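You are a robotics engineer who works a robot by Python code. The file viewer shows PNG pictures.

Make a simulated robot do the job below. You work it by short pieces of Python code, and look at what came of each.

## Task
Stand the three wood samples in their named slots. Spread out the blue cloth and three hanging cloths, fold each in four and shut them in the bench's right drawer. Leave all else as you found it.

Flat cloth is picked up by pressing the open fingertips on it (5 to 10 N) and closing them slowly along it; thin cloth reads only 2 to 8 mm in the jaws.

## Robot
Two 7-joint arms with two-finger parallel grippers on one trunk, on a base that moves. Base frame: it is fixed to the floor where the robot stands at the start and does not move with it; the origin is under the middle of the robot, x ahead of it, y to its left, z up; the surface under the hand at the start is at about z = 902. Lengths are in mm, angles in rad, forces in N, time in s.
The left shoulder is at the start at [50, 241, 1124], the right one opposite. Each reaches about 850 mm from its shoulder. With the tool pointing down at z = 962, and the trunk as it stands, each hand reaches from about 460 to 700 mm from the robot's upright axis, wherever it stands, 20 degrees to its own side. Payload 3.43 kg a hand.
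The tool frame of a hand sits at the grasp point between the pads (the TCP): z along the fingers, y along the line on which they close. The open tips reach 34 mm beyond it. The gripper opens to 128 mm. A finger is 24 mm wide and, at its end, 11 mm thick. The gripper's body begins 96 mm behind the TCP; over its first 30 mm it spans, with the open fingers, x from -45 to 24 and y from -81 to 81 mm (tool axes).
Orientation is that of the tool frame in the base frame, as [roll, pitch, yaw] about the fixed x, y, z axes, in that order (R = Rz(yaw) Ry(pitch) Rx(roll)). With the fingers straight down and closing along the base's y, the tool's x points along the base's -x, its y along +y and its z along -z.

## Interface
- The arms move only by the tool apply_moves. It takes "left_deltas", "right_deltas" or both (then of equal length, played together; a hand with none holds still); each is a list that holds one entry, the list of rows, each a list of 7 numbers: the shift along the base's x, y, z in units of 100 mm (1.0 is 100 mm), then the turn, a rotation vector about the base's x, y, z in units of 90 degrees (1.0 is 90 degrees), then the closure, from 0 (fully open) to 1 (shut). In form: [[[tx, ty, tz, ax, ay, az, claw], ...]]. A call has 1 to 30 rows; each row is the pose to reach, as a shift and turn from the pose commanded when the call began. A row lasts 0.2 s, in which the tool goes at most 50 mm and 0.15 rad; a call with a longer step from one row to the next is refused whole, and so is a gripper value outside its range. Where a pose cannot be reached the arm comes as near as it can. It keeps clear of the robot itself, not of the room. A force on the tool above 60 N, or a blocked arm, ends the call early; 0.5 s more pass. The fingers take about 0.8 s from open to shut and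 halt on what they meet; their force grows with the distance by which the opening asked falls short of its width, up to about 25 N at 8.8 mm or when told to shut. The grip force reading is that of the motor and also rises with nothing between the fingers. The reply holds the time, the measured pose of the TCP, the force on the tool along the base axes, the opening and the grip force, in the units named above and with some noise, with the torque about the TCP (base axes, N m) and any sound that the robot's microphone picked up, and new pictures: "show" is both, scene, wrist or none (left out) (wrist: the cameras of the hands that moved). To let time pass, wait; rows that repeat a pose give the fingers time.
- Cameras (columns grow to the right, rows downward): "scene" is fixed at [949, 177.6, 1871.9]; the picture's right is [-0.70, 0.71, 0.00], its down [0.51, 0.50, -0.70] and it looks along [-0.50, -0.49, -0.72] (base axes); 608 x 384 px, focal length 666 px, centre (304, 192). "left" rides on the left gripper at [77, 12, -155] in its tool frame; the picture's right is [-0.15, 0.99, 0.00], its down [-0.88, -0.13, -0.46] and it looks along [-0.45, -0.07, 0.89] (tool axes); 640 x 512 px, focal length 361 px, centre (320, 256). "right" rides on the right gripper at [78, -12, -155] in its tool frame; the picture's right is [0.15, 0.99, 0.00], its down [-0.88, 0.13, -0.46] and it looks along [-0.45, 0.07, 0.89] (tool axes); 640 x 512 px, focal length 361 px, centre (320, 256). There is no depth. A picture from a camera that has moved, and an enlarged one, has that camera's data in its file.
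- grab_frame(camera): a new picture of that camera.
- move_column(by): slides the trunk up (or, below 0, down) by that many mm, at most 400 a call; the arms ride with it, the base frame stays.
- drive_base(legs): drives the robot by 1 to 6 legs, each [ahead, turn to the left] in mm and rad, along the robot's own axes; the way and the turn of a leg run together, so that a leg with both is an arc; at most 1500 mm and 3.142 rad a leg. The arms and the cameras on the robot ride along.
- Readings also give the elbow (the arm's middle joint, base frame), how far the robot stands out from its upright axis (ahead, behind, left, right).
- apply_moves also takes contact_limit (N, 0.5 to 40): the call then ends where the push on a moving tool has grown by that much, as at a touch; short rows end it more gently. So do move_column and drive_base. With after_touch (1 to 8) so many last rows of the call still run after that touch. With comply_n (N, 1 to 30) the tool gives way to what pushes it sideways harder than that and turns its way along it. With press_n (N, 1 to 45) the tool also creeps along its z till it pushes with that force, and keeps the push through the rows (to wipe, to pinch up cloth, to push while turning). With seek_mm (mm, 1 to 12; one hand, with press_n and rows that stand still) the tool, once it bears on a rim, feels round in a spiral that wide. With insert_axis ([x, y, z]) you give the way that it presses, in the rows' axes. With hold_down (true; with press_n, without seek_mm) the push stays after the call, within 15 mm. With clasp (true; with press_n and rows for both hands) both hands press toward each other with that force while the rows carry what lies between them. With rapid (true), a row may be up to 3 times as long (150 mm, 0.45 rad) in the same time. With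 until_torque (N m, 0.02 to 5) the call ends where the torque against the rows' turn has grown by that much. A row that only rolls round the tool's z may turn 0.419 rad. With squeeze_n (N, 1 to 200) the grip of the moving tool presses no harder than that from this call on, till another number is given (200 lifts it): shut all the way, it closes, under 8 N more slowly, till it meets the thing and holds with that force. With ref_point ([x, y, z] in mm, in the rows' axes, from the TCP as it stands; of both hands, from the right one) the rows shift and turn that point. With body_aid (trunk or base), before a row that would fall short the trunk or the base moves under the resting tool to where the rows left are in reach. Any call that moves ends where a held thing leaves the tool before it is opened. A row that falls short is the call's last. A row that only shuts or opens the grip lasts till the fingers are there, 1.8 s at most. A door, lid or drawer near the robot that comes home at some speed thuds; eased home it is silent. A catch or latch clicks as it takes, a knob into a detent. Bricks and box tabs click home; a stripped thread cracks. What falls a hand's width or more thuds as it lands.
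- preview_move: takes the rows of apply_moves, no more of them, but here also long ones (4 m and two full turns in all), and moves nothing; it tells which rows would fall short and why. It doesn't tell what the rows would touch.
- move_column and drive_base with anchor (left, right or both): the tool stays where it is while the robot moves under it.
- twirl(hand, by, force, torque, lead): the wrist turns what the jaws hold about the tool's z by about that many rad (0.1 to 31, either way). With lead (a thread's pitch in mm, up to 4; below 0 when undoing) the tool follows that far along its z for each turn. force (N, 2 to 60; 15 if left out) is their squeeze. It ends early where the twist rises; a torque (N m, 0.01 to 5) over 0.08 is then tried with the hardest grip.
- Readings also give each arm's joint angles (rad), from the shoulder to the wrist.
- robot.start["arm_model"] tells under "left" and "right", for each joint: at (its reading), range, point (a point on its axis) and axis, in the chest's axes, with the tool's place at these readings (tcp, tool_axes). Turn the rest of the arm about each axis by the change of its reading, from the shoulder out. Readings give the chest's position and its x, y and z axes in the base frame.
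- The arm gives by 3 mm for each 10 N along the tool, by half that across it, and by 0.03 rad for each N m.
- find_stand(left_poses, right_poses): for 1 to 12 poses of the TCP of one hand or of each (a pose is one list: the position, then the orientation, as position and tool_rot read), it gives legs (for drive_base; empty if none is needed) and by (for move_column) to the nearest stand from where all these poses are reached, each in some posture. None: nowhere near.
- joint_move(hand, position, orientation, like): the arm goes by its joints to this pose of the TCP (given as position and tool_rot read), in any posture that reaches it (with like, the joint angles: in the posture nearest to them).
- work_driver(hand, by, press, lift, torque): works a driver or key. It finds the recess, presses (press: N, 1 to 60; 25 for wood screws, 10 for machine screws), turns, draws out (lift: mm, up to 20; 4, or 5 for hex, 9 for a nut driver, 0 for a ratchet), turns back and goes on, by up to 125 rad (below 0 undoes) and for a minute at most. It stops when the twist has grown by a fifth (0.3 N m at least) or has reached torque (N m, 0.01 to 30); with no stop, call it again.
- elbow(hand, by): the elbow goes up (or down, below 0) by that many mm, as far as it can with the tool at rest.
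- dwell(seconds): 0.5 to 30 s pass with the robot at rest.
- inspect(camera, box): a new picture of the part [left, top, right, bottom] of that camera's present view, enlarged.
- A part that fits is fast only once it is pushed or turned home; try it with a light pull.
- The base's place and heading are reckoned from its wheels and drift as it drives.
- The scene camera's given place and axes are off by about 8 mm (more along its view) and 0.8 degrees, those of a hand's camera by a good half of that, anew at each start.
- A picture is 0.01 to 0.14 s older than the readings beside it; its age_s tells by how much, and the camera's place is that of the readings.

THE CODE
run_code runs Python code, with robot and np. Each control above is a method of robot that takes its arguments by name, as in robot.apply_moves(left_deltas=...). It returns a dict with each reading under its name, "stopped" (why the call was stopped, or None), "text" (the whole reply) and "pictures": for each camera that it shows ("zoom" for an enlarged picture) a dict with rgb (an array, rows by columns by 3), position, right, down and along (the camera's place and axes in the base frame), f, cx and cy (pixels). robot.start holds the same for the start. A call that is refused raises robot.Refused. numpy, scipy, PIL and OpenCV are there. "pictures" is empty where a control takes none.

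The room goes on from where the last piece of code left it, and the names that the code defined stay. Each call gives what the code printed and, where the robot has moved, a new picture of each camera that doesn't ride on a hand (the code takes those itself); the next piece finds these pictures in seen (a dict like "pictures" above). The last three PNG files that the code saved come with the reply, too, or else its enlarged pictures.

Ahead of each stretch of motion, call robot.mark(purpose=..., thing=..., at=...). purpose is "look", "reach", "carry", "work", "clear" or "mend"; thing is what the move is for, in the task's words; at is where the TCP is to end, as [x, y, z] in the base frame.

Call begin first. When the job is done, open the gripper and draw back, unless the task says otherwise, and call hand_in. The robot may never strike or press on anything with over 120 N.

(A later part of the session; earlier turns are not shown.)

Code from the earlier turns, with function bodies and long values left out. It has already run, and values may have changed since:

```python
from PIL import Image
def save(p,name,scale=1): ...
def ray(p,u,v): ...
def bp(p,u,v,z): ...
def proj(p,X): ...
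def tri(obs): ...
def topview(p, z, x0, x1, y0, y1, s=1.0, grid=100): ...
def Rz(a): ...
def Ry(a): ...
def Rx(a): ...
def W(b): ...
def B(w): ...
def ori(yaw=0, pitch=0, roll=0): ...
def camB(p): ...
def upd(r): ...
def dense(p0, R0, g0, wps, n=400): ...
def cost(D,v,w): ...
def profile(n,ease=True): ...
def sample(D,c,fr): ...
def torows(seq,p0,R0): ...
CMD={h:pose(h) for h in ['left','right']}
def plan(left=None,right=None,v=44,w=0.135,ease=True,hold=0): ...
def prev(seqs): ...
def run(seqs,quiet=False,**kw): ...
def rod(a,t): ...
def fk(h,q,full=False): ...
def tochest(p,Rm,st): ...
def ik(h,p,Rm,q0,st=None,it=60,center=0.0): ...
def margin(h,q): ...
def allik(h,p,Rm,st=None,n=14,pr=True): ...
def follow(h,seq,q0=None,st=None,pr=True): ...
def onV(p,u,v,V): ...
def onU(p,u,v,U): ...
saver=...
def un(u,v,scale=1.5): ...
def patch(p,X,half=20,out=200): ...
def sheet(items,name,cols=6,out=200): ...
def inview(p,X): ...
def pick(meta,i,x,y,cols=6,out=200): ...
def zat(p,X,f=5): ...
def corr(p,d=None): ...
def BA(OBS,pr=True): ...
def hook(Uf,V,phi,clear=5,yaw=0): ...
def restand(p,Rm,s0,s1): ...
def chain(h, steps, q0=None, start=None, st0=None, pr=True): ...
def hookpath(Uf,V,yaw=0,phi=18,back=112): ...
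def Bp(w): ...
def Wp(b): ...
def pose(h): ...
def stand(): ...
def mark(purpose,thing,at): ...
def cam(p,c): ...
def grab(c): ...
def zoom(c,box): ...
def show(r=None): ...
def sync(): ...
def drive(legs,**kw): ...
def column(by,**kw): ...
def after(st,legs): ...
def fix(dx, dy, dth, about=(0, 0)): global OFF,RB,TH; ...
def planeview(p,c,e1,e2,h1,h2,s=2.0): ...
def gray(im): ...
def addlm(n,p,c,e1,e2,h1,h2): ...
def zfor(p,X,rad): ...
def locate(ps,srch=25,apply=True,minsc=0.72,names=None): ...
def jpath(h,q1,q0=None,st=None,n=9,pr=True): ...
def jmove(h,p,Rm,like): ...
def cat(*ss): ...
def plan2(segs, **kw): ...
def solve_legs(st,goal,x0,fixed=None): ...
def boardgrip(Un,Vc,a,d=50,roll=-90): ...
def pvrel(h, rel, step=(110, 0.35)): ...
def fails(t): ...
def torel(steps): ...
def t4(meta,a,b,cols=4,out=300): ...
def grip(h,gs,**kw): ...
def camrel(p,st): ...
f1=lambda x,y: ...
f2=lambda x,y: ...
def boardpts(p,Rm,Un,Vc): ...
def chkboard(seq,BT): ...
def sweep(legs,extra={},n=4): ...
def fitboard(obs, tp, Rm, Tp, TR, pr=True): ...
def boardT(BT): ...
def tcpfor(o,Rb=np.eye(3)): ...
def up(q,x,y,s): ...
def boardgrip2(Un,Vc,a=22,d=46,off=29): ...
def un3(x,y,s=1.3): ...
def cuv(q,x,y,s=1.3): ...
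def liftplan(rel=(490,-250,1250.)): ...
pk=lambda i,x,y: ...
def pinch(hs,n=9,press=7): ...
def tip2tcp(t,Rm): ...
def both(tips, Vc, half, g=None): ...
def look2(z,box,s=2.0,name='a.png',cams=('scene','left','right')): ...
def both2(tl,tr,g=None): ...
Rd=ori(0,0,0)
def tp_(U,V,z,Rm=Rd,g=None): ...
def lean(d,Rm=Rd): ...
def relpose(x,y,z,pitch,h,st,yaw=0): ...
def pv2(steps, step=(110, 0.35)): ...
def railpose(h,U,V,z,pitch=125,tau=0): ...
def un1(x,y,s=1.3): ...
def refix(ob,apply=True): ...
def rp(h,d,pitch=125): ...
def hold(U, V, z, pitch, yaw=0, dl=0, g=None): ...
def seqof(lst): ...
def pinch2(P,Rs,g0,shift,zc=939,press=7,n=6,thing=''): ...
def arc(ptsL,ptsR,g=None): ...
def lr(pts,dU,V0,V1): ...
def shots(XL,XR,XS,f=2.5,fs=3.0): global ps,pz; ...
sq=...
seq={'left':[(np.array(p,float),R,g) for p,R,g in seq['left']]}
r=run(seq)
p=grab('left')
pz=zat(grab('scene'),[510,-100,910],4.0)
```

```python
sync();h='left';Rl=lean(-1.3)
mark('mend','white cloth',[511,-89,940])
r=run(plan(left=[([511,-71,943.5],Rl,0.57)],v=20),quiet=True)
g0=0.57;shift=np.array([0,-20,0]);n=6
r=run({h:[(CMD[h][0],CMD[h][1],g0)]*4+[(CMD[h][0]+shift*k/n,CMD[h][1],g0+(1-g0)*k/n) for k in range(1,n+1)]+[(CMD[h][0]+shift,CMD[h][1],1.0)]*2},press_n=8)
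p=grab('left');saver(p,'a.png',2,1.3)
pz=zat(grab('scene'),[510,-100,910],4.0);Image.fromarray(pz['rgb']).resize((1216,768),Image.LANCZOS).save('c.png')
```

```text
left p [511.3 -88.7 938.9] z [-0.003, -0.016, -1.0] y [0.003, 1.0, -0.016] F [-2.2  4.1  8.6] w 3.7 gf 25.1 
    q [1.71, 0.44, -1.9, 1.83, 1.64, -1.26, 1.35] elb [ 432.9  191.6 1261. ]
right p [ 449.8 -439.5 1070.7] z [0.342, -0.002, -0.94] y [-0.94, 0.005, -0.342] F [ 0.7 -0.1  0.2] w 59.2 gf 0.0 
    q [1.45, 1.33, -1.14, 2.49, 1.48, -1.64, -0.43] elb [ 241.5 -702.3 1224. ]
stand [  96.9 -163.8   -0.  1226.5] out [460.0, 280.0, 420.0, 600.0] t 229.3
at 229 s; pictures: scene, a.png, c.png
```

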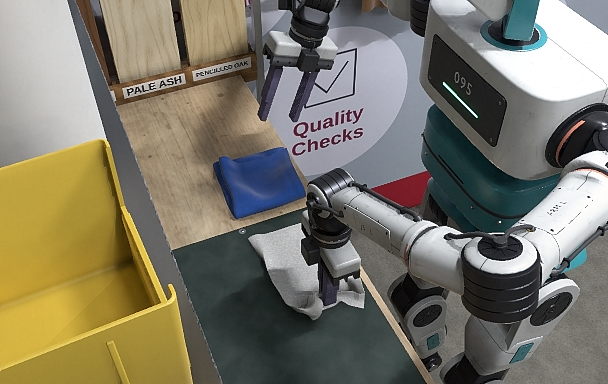

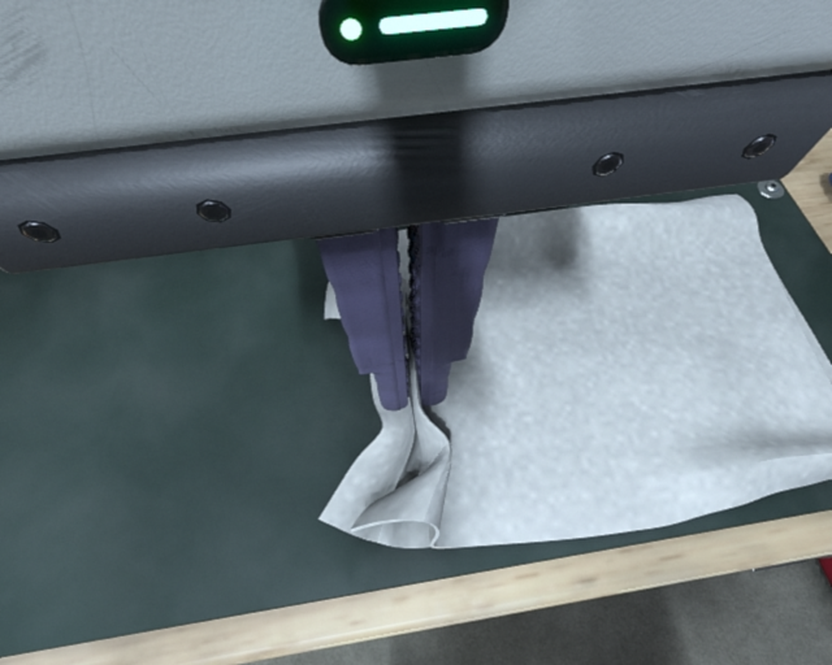

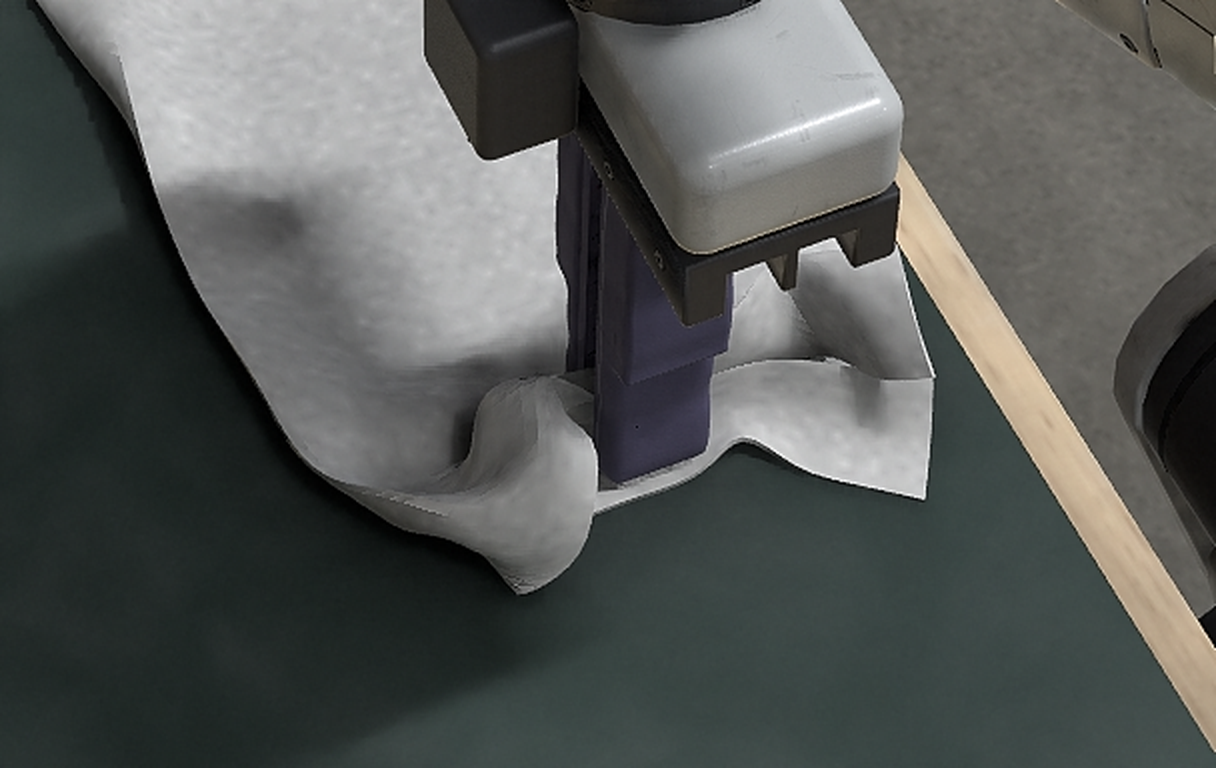

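```python
sync()
mark('work','white cloth',tip2tcp([512,-213,930],lean(20)))
r=run(plan(left=[tp_(511,-97,938,lean(2),1.0),tp_(511,-135,988,lean(8),1.0),tp_(512,-182,985,lean(16),1.0),tp_(512,-212,938,lean(22),1.0)],v=28))
p=grab('left');saver(p,'a.png',2,1.3)
pz=zat(grab('scene'),[510,-200,920],4.0);Image.fromarray(pz['rgb']).resize((1216,768),Image.LANCZOS).save('c.png')
p=grab('right');saver(zat(p,[510,-220,920],2),'b.png',3,1.3)
```

```text
left p [ 510.9 -227.2  966.7] z [0.007, 0.363, -0.932] y [0.005, 0.932, 0.363] F [-1.7 -2.1  1.2] w 3.7 gf 24.7 
    q [1.72, -0.3, -1.91, 1.15, 1.79, -1.66, 1.38] elb [ 435.4  -31.6 1264. ]
right p [ 450.3 -439.9 1070.4] z [0.342, -0.002, -0.94] y [-0.94, 0.005, -0.342] F [ 1.7 -0.6 -0.2] w 59.2 gf 0.1 
    q [1.45, 1.33, -1.14, 2.49, 1.48, -1.64, -0.43] elb [ 241.5 -702.3 1224. ]
stand [  97.  -163.9   -0.  1226.7] out [460.0, 280.0, 300.0, 600.0] t 231.6
at 232 s; pictures: scene, a.png, c.png, b.png
```

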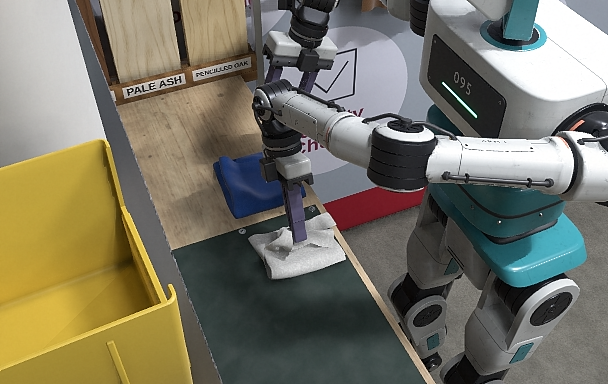

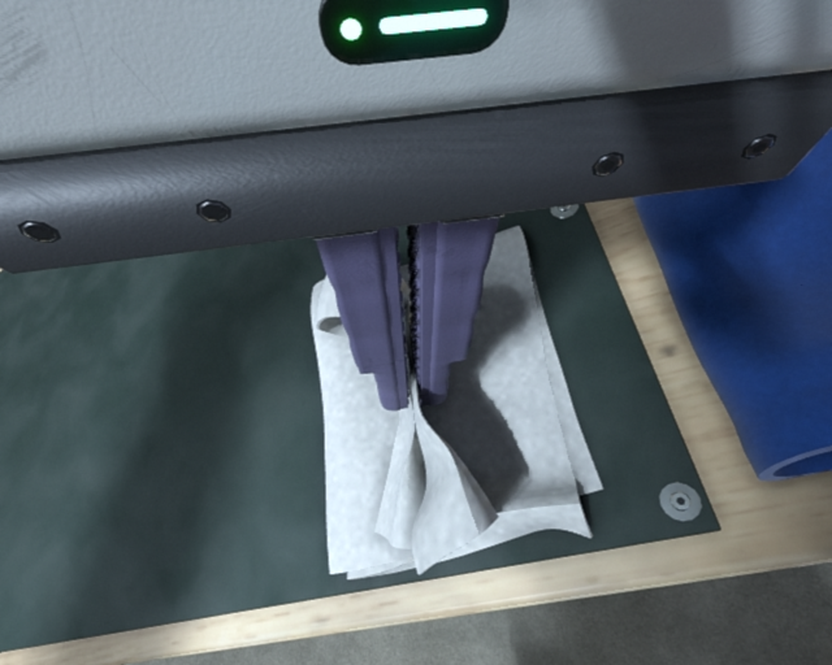

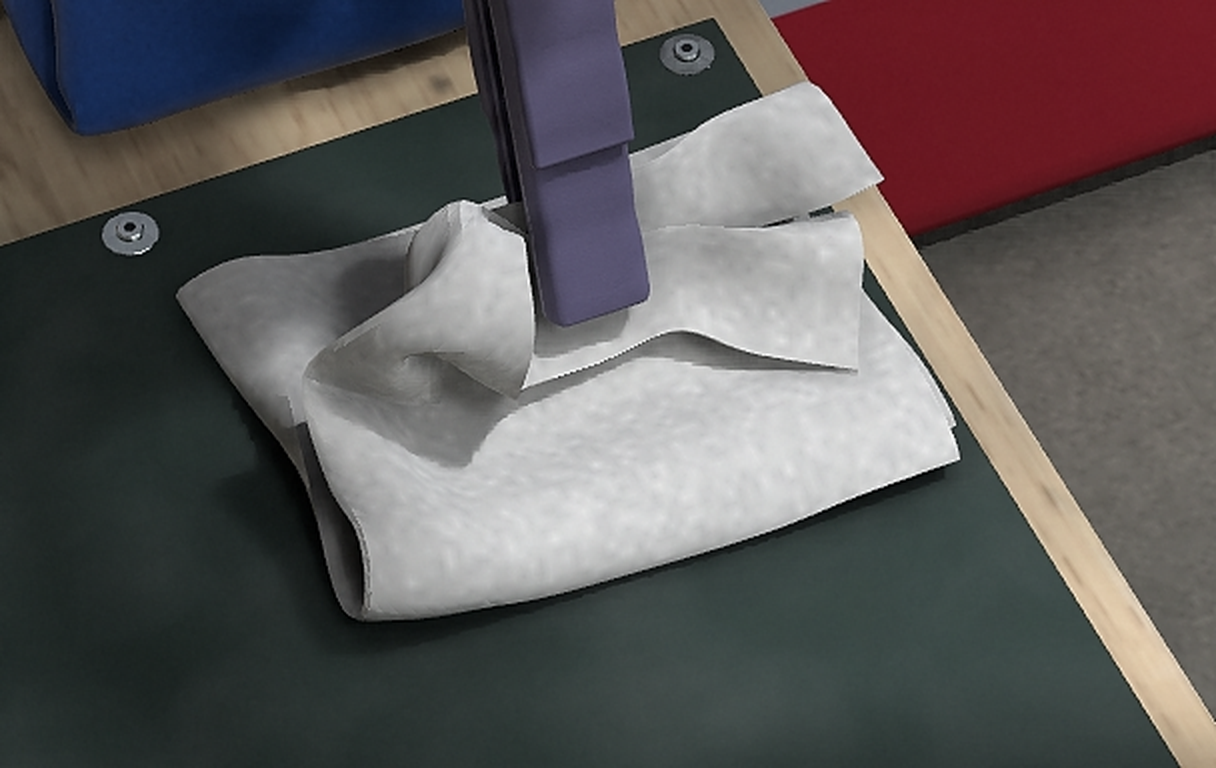

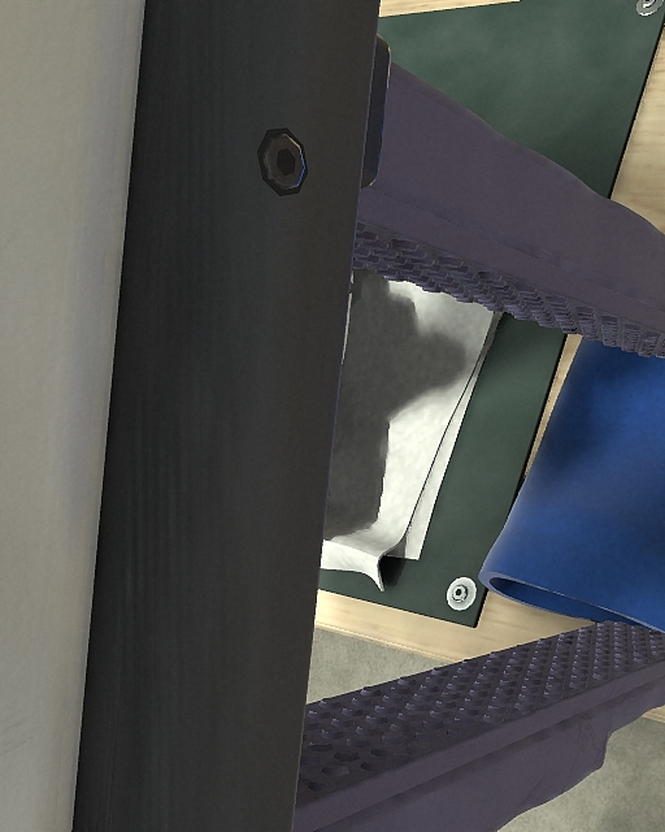

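```python
for n,(u,v,z) in dict(creaseFar=(362,618,912),creaseNear=(960,460,914),flapNear=(858,370,928),flapMid=(690,332,930),flapFar=(520,398,930),farcorner=(305,377,925),rightfar=(177,295,910)).items(): print(n,bp(pz,u/2,v/2,z))
p=grab('left')
print(tri([(p,*un(330,574,1.3)),(pz,960/2,460/2)]))
print(tri([(p,*un(376,533,1.3)),(pz,858/2,370/2)]))
print(tri([(p,*un(420,572,1.3)),(pz,884/2,181/2)]))
```

```text
creaseFar [ 584.6 -167.7  912. ]
creaseNear [ 442.3 -152.7  914. ]
flapNear [ 457.5 -176.1  928. ]
flapMid [ 489.  -200.8  930. ]
flapFar [ 532.7 -198.5  930. ]
farcorner [ 574.2 -228.4  925. ]
rightfar [ 589.2 -276.6  910. ]
(array([ 442.6, -154.8,  911.4]), [array([ 0.6, -2.5]), array([-2.8,  0.5])])
(array([ 455. , -183. ,  919.2]), [array([ 0.4, -1.6]), array([-1.8,  0.2])])
(array([ 436.6, -211.1,  947.8]), [array([ 0.7, -4.1]), array([-3.5,  0.5])])
at 232 s; pictures: none, as the robot has not moved
```

```python
sync()
mark('work','white cloth',tip2tcp([512,-212,924],lean(22)))
r=run(plan(left=[tp_(512,-212,924,lean(22),1.0)],v=20),quiet=True)
mark('clear','white cloth',tip2tcp([512,-212,924],lean(22)))
r=grip('left',[0.62,0.62])
p=grab('left');saver(p,'a.png',2,1.3)
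pz=zat(grab('scene'),[510,-200,920],4.0);Image.fromarray(pz['rgb']).resize((1216,768),Image.LANCZOS).save('c.png')
```

```text
left p [ 512.8 -224.8  955.1] z [-0.007, 0.378, -0.926] y [-0.009, 0.926, 0.378] F [-1.8 -3.   1. ] w 48.6 gf 0.1 
    q [1.69, -0.31, -1.92, 1.12, 1.78, -1.66, 1.38] elb [ 434.6  -35.1 1255. ]
right p [ 450.3 -439.9 1070.4] z [0.342, 0.0, -0.94] y [-0.94, 0.005, -0.342] F [ 1.9 -1.   0.5] w 59.2 gf 0.0 
    q [1.45, 1.33, -1.14, 2.49, 1.48, -1.64, -0.43] elb [ 240.6 -702.7 1224. ]
stand [  97.  -163.9   -0.  1226.6] out [460.0, 280.0, 300.0, 600.0] t 233.7
at 234 s; pictures: scene, a.png, c.png
```

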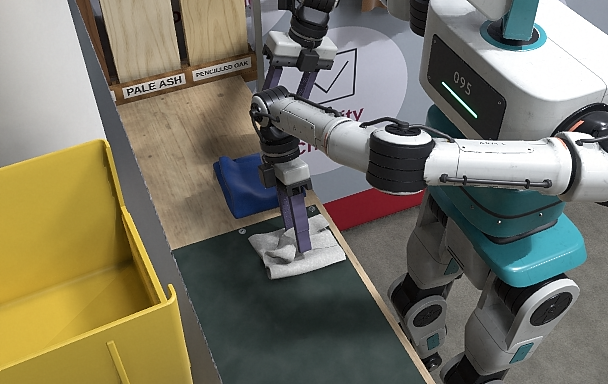

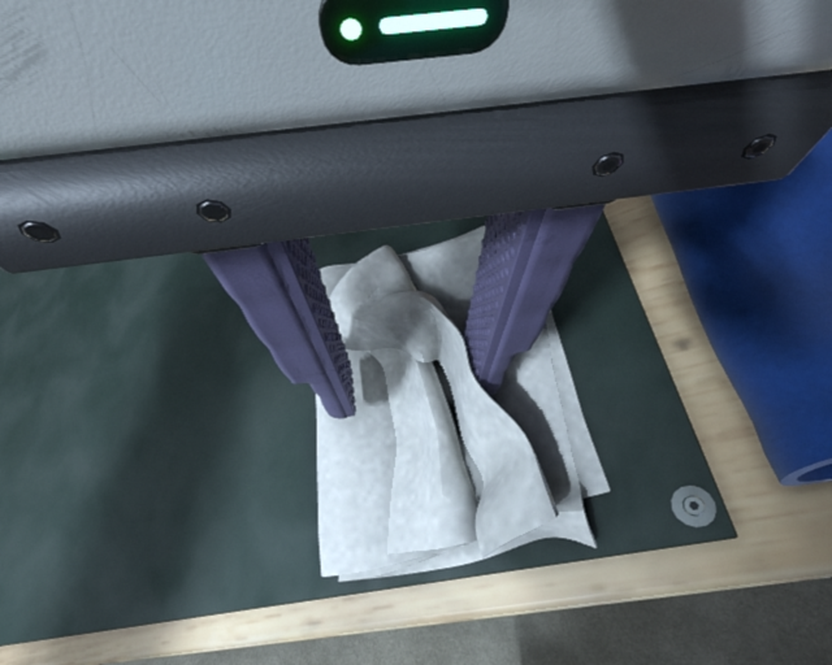

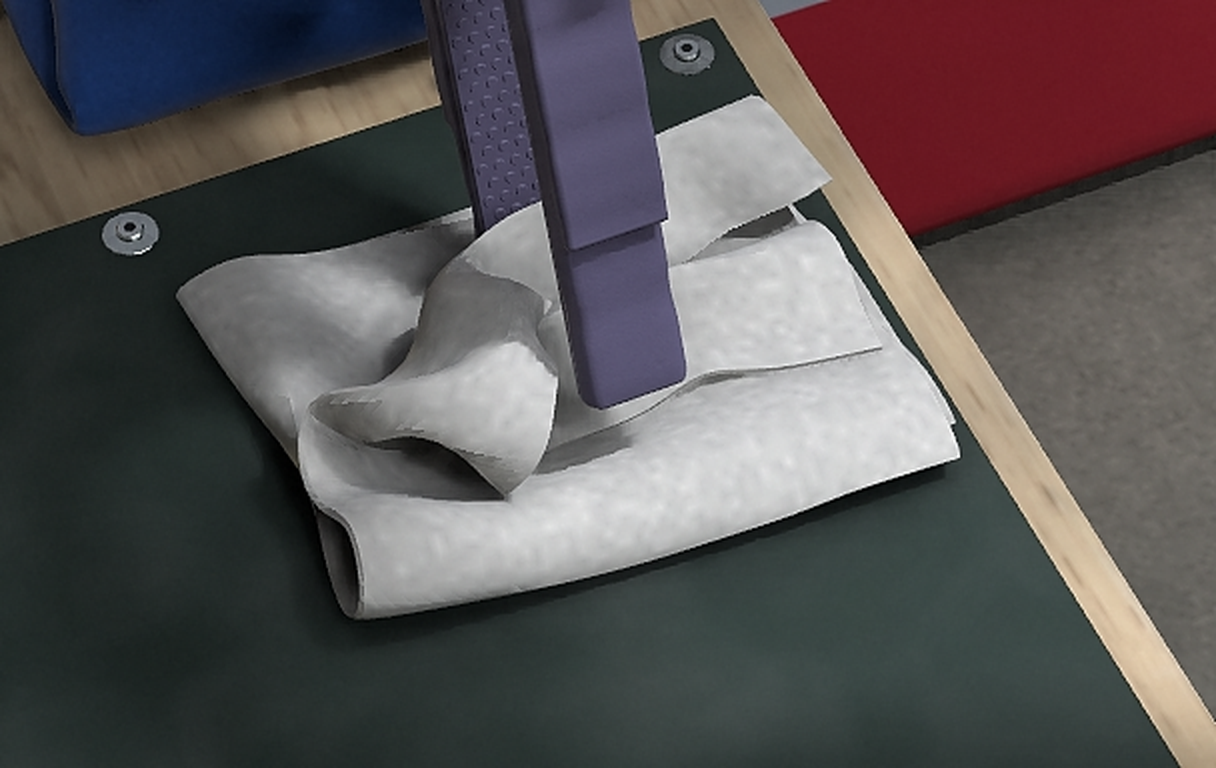

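```python
sync()
mark('work','white cloth',[518,-305,948])
sq=plan2([(dict(left=[tp_(516,-211,922,lean(10),0.5),tp_(518,-211,915,Rd,0.5)]),dict(v=20)),(dict(left=[tp_(518,-240,913.5,Rd,0.5),tp_(518,-285,912.5,Rd,0.55)]),dict(v=14))])
print(prev(sq)['text'][:200])
r=run(sq)
p=grab('left');saver(p,'a.png',2,1.3)
pz=zat(grab('scene'),[510,-220,920],4.0);Image.fromarray(pz['rgb']).resize((1216,768),Image.LANCZOS).save('c.png')
```

```text
10 rows: every row is in reach
every row is in reach
left p [ 517.9 -284.9  947.1] z [-0.003, -0.0, -1.0] y [0.005, 1.0, -0.0] F [-1.3 -2.   0.4] w 57.5 gf 0.0 
    q [1.64, -0.18, -1.81, 1.24, 1.72, -1.36, 1.39] elb [ 447.     1.1 1243. ]
right p [ 450.3 -439.8 1070.3] z [0.342, -0.002, -0.94] y [-0.94, 0.005, -0.342] F [ 1.9  0.2 -2.6] w 59.2 gf 0.1 
    q [1.45, 1.33, -1.14, 2.49, 1.48, -1.64, -0.43] elb [ 240.6 -702.7 1224. ]
stand [  97.  -163.9   -0.  1227.2] out [470.0, 280.0, 300.0, 600.0] t 236.1
at 236 s; pictures: scene, a.png, c.png
```

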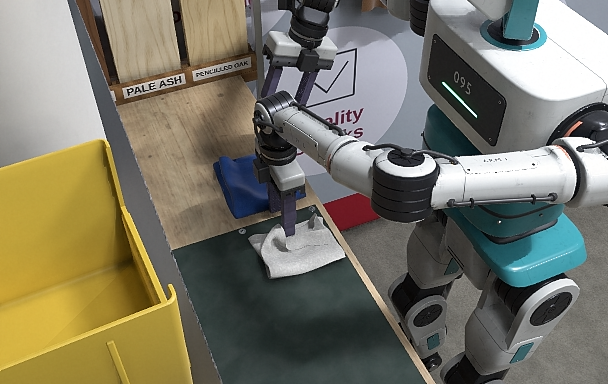

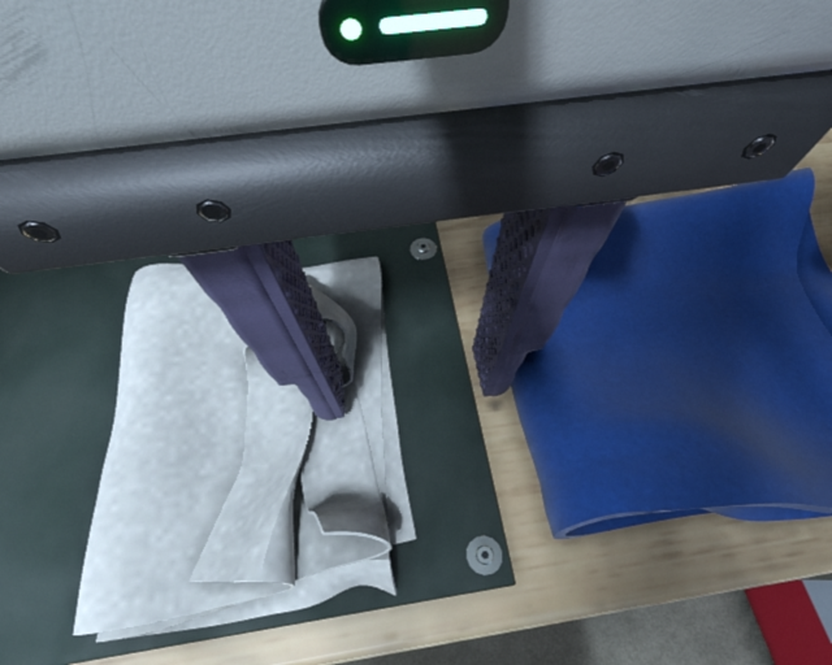

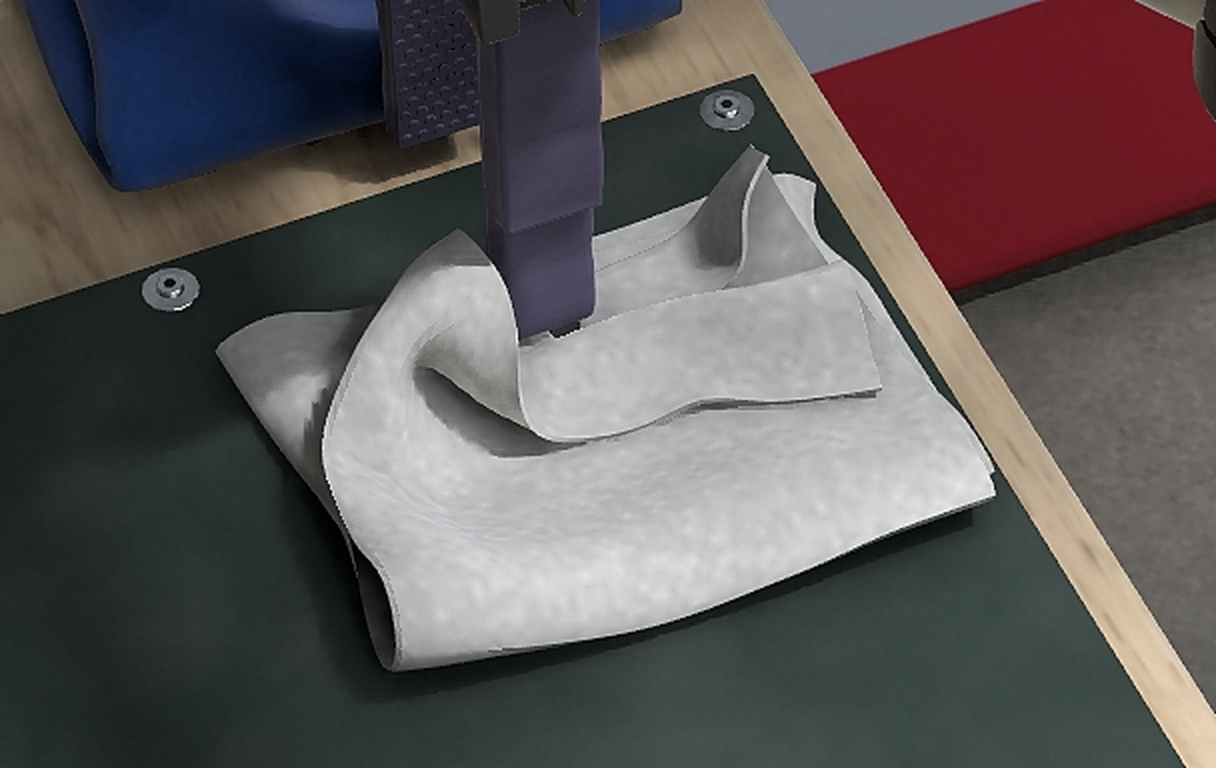

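```python
p=grab('left')
for n,a,b in [('flap corner',(191,581),(880,388)),('flap crease near',(295,584),(848,262)),('inner corner',(310,512),(750,147)),('crease2 near',(75,633),(995,495)),('crease2 far',(135,268),(392,668))]:
    print(n,tri([(p,*un(*a,1.3)),(pz,b[0]/2,b[1]/2)]))
for u,v in [(790,398),(700,403),(630,428),(560,441)]: print(bp(pz,u/2,v/2,912))
for u,v in [(780,283),(690,297),(600,320)]: print(bp(pz,u/2,v/2,918))
```

```text
flap corner (array([ 453.3, -196.7,  917.2]), [array([ 1. , -2.5]), array([-2.2,  0.3])])
flap crease near (array([ 445.8, -233.3,  920.6]), [array([ 1.5, -5. ]), array([-4.2,  0.4])])
inner corner (array([ 464.4, -247. ,  956. ]), [array([ 1.1, -3. ]), array([-2.4, -0.1])])
crease2 near (array([ 443. , -157.7,  915.7]), [array([ 2.1, -4.4]), array([-3.5,  0.8])])
crease2 far (array([ 589.3, -164.5,  921.4]), [array([ 1.4, -2.1]), array([-3.2, -1.2])])
[ 471.1 -206.2  912. ]
[ 491.1 -213.4  912. ]
[ 509.2 -213.1  912. ]
[ 525.7 -216.1  912. ]
[ 460.5 -235.3  918. ]
[ 482. -240.  918.]
[ 504.5 -242.   918. ]
at 236 s; pictures: none, as the robot has not moved
```

```python
sync();h='left';Rl=lean(-0.7)
mark('mend','white cloth',[470,-200.5,947])
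r=run(plan(left=[tp_(515,-281,948,Rd,0.7),tp_(503,-228,957,Rd,0.9),tp_(472,-201,936,Rl,0.9),tp_(470,-200.5,914,Rl,0.9)],v=30),quiet=True)
g0=0.9;g1=0.9-76/128;shift=np.array([0,-38,0]);n=8
mark('mend','white cloth',[470,-238,944])
r=run({h:[(CMD[h][0],CMD[h][1],g0)]*4+[(CMD[h][0]+shift*k/n,CMD[h][1],g0+(g1-g0)*k/n) for k in range(1,n+1)]+[(CMD[h][0]+shift,CMD[h][1],g1)]},press_n=4)
p=grab('left');saver(p,'a.png',2,1.3)
pz=zat(grab('scene'),[510,-220,920],4.0);Image.fromarray(pz['rgb']).resize((1216,768),Image.LANCZOS).save('c.png')
```

```text
left p [ 469.9 -237.5  941.4] z [0.002, -0.004, -1.0] y [0.0, 1.0, -0.004] F [-2.4 -0.2  3.2] w 89.1 gf 0.9 
    q [1.66, -0.01, -1.82, 1.61, 1.65, -1.32, 1.59] elb [ 455.5   55.1 1249. ]
right p [ 450.2 -439.6 1070.5] z [0.342, -0.002, -0.94] y [-0.94, 0.005, -0.342] F [ 0.7 -0.3 -3.2] w 59.2 gf 0.1 
    q [1.45, 1.33, -1.14, 2.49, 1.49, -1.65, -0.43] elb [ 241.5 -702.3 1224. ]
stand [  96.9 -163.8   -0.  1226.3] out [420.0, 280.0, 300.0, 600.0] t 241.0
at 241 s; pictures: scene, a.png, c.png
```

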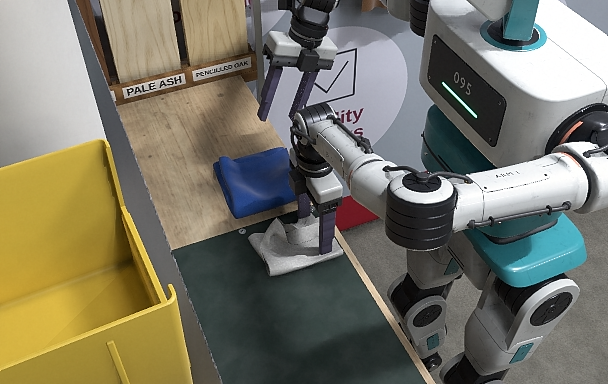

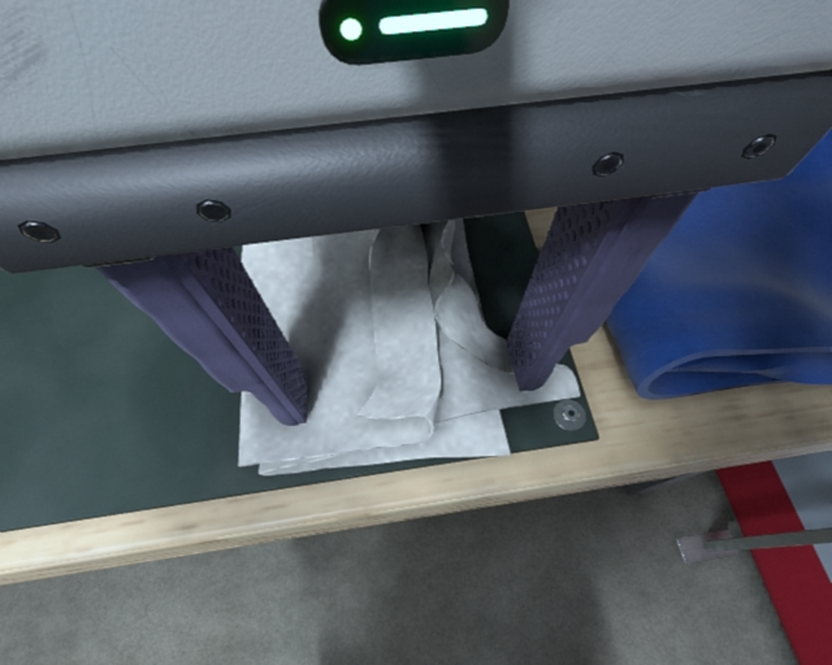

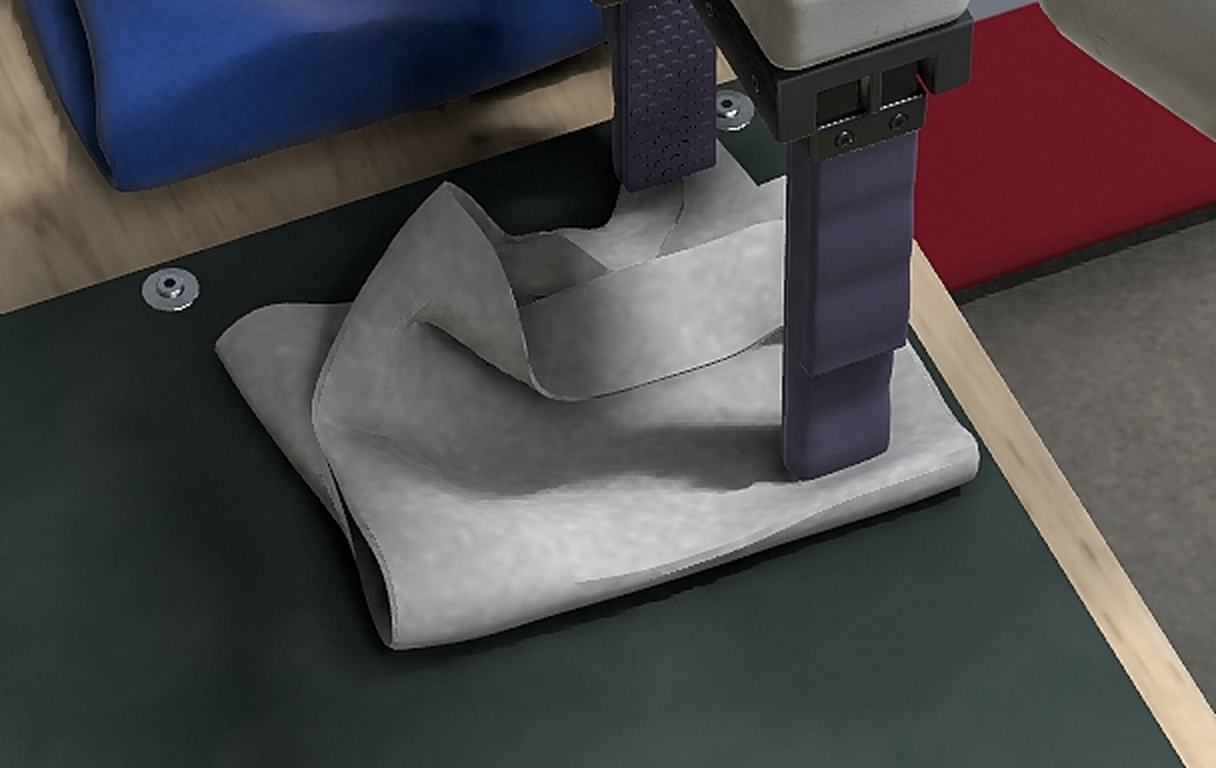

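```python
lz=zat(grab('left'),[470,-235,912],3.5);saver(lz,'a.png',2,1.6)
print(tri([(p,*un(545,375,1.3)),(pz,720/2,140/2)]))
for u,v in [(782,327),(750,347),(690,366),(620,387),(565,399),(535,385),(417,320)]: print(bp(pz,u/2,v/2,910),bp(pz,u/2,v/2,916))
for u,v in [(360,414),(375,385),(373,330),(370,270),(435,425),(438,330)]: print(bp(p,*un(u,v,1.3),910),bp(p,*un(u,v,1.3),916))
rz=grab('right');saver(zat(rz,[500,-240,915],3),'b.png',3,1.4)
```

```text
(array([ 456.7, -287.6,  919.4]), [array([ 5.8, -6.2]), array([-6.9, -5.8])])
[ 462.9 -228.8  910. ] [ 465.1 -224.   916. ]
[ 472.5 -226.1  910. ] [ 474.6 -221.4  916. ]
[ 488.  -226.5  910. ] [ 490.  -221.7  916. ]
[ 505.7 -227.2  910. ] [ 507.7 -222.5  916. ]
[ 519.1 -229.1  910. ] [ 520.9 -224.3  916. ]
[ 523.9 -236.   910. ] [ 525.7 -231.2  916. ]
[ 542.  -266.3  910. ] [ 543.7 -261.3  916. ]
[ 457.8 -214.7  910. ] [ 455.9 -215.1  916. ]
[ 469.6 -222.2  910. ] [ 467.2 -222.4  916. ]
[ 495.9 -224.3  910. ] [ 492.7 -224.4  916. ]
[ 528.6 -226.4  910. ] [ 524.4 -226.5  916. ]
[ 448.6 -244.5  910. ] [ 446.9 -244.   916. ]
[ 491.5 -253.2  910. ] [ 488.4 -252.5  916. ]
at 241 s; pictures: a.png, b.png
```

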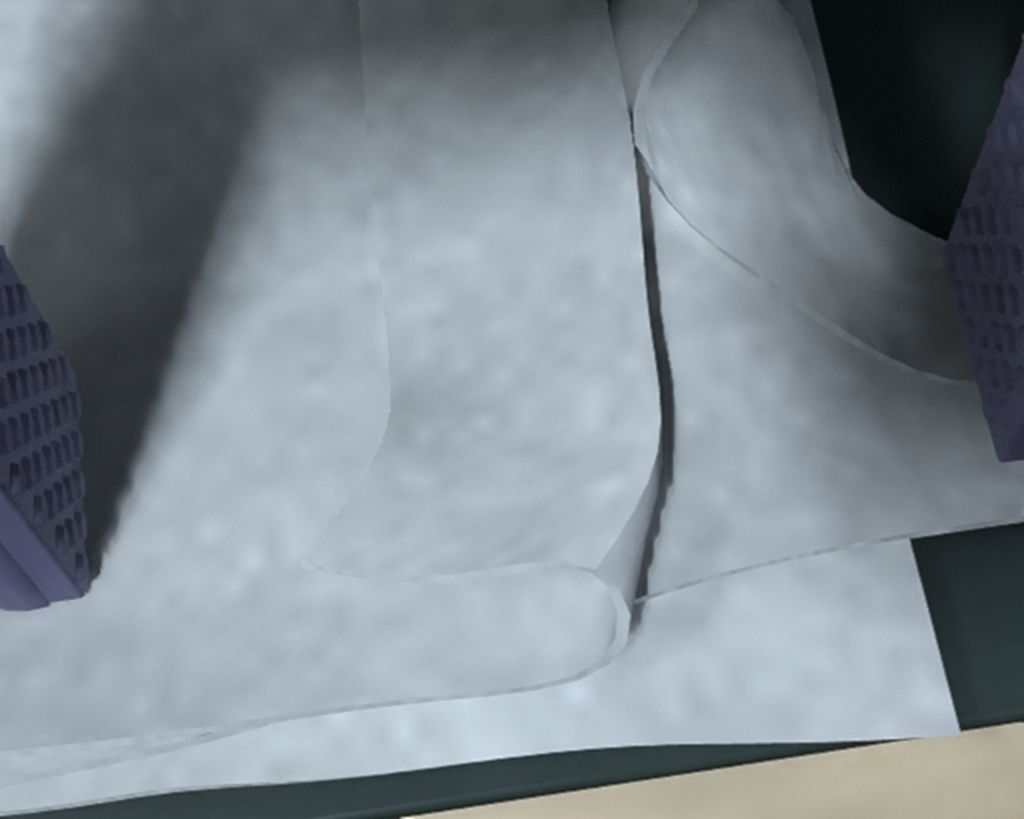

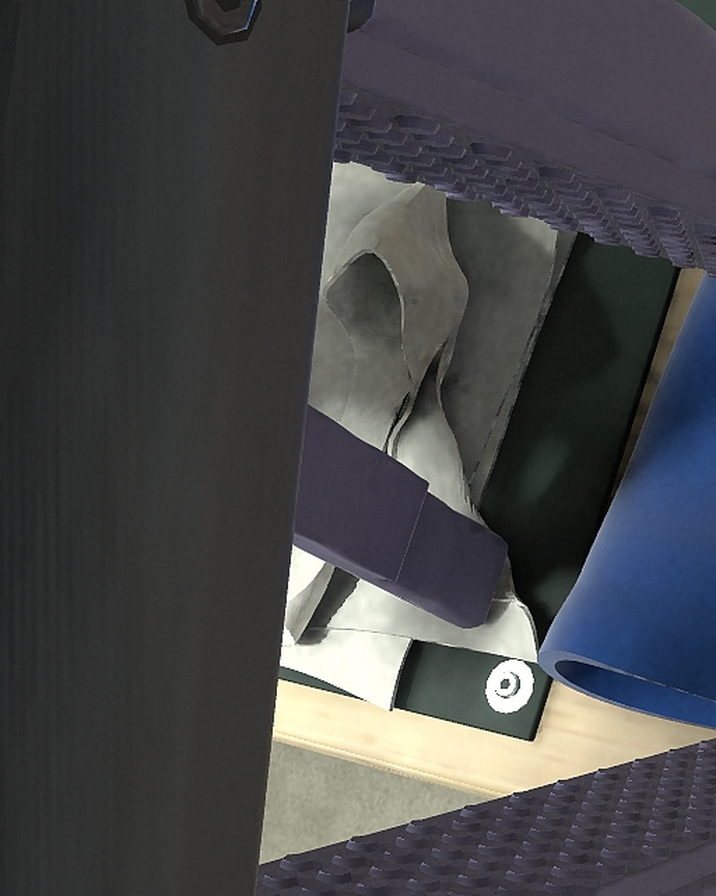

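```python
sync();h='left'
def ftip(U,V,z,gap,Rm,side=1):
    c=np.array([U,V,z],float)-side*gap/2*Rm[:,1];return (tip2tcp(c,Rm),Rm,1-gap/128)
off=np.array([0,0,2.5])   # command lies this much under the reading after the press
rows=[ftip(469,-194,910,89,lean(-4)),ftip(468,-200,910.5,89,lean(-8))]+[ftip(468,V,910.5,-(-300-V)+0 if V<-215 else 86,lean(-8)) for V in np.arange(-212,-279,-11)]
rows=[(p+off,R,g) for p,R,g in rows]
for p_,R,g in rows: print(p_.round(1),round(128*(1-g)))
mark('mend','white cloth',rows[-1][0])
r=run({h:rows})
p=grab('left');saver(p,'a.png',2,1.3)
pz=zat(grab('scene'),[510,-220,920],4.0);Image.fromarray(pz['rgb']).resize((1216,768),Image.LANCZOS).save('c.png')
```

```text
[ 469.  -236.   949.5] 89
[ 468.  -239.3  952.9] 89
[ 468.  -249.8  952.7] 86
[ 468.  -256.4  952. ] 77
[ 468.  -261.9  951.3] 66
[ 468.  -267.5  950.5] 55
[ 468.  -273.1  949.7] 44
[ 468.  -278.6  949. ] 33
[ 468.  -284.2  948.2] 22
left p [ 467.6 -285.1  947.6] z [0.003, -0.146, -0.989] y [-0.005, 0.989, -0.146] F [-2.1 -3.2  1.2] w 20.1 gf 0.2 
    q [1.62, -0.04, -1.76, 1.57, 1.61, -1.23, 1.61] elb [ 455.5   44.4 1237. ]
right p [ 450.3 -439.9 1070.4] z [0.342, 0.0, -0.94] y [-0.94, 0.005, -0.342] F [ 1.6  0.4 -2.2] w 59.2 gf 0.1 
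    q [1.45, 1.33, -1.14, 2.49, 1.49, -1.65, -0.43] elb [ 241.5 -702.3 1224. ]
stand [  97.  -163.9   -0.  1226.3] out [420.0, 280.0, 290.0, 600.0] t 243.1
at 243 s; pictures: scene, a.png, c.png
```

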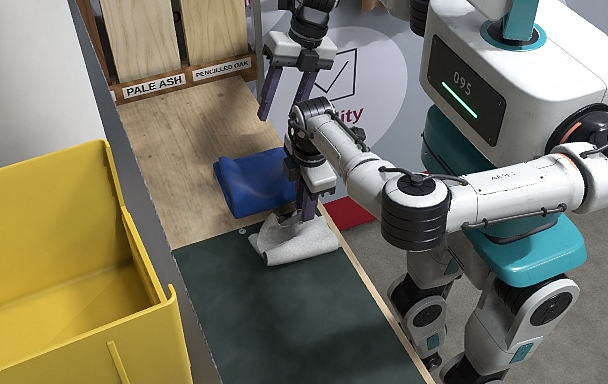

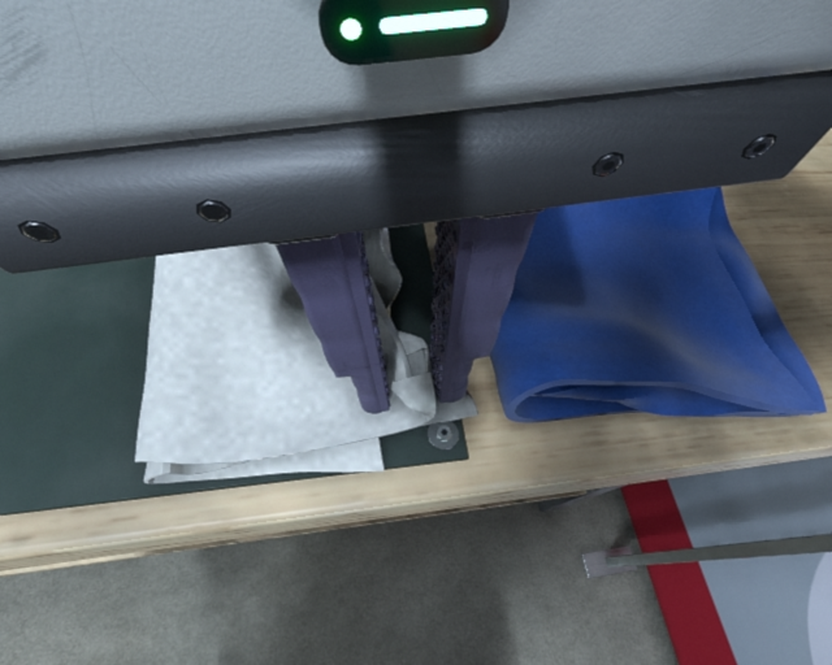

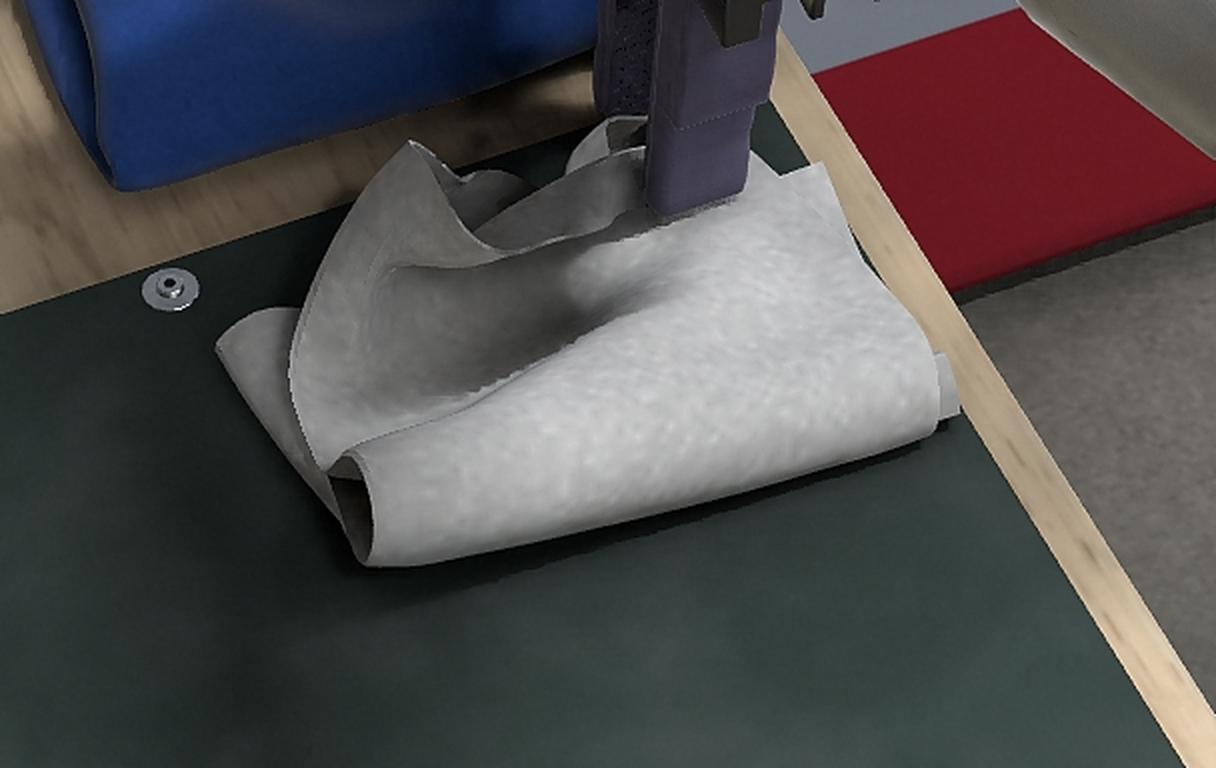

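```python
lz=zat(grab('left'),[470,-280,915],3.5);saver(lz,'a.png',2,1.6)
rz=grab('right');rz=zat(rz,[500,-270,915],3);saver(rz,'b.png',3,1.6)
sz=zat(grab('scene'),[510,-270,925],6.0);Image.fromarray(sz['rgb']).resize((1216,768),Image.LANCZOS).save('c.png')
```

```text
at 243 s; pictures: a.png, b.png, c.png
```

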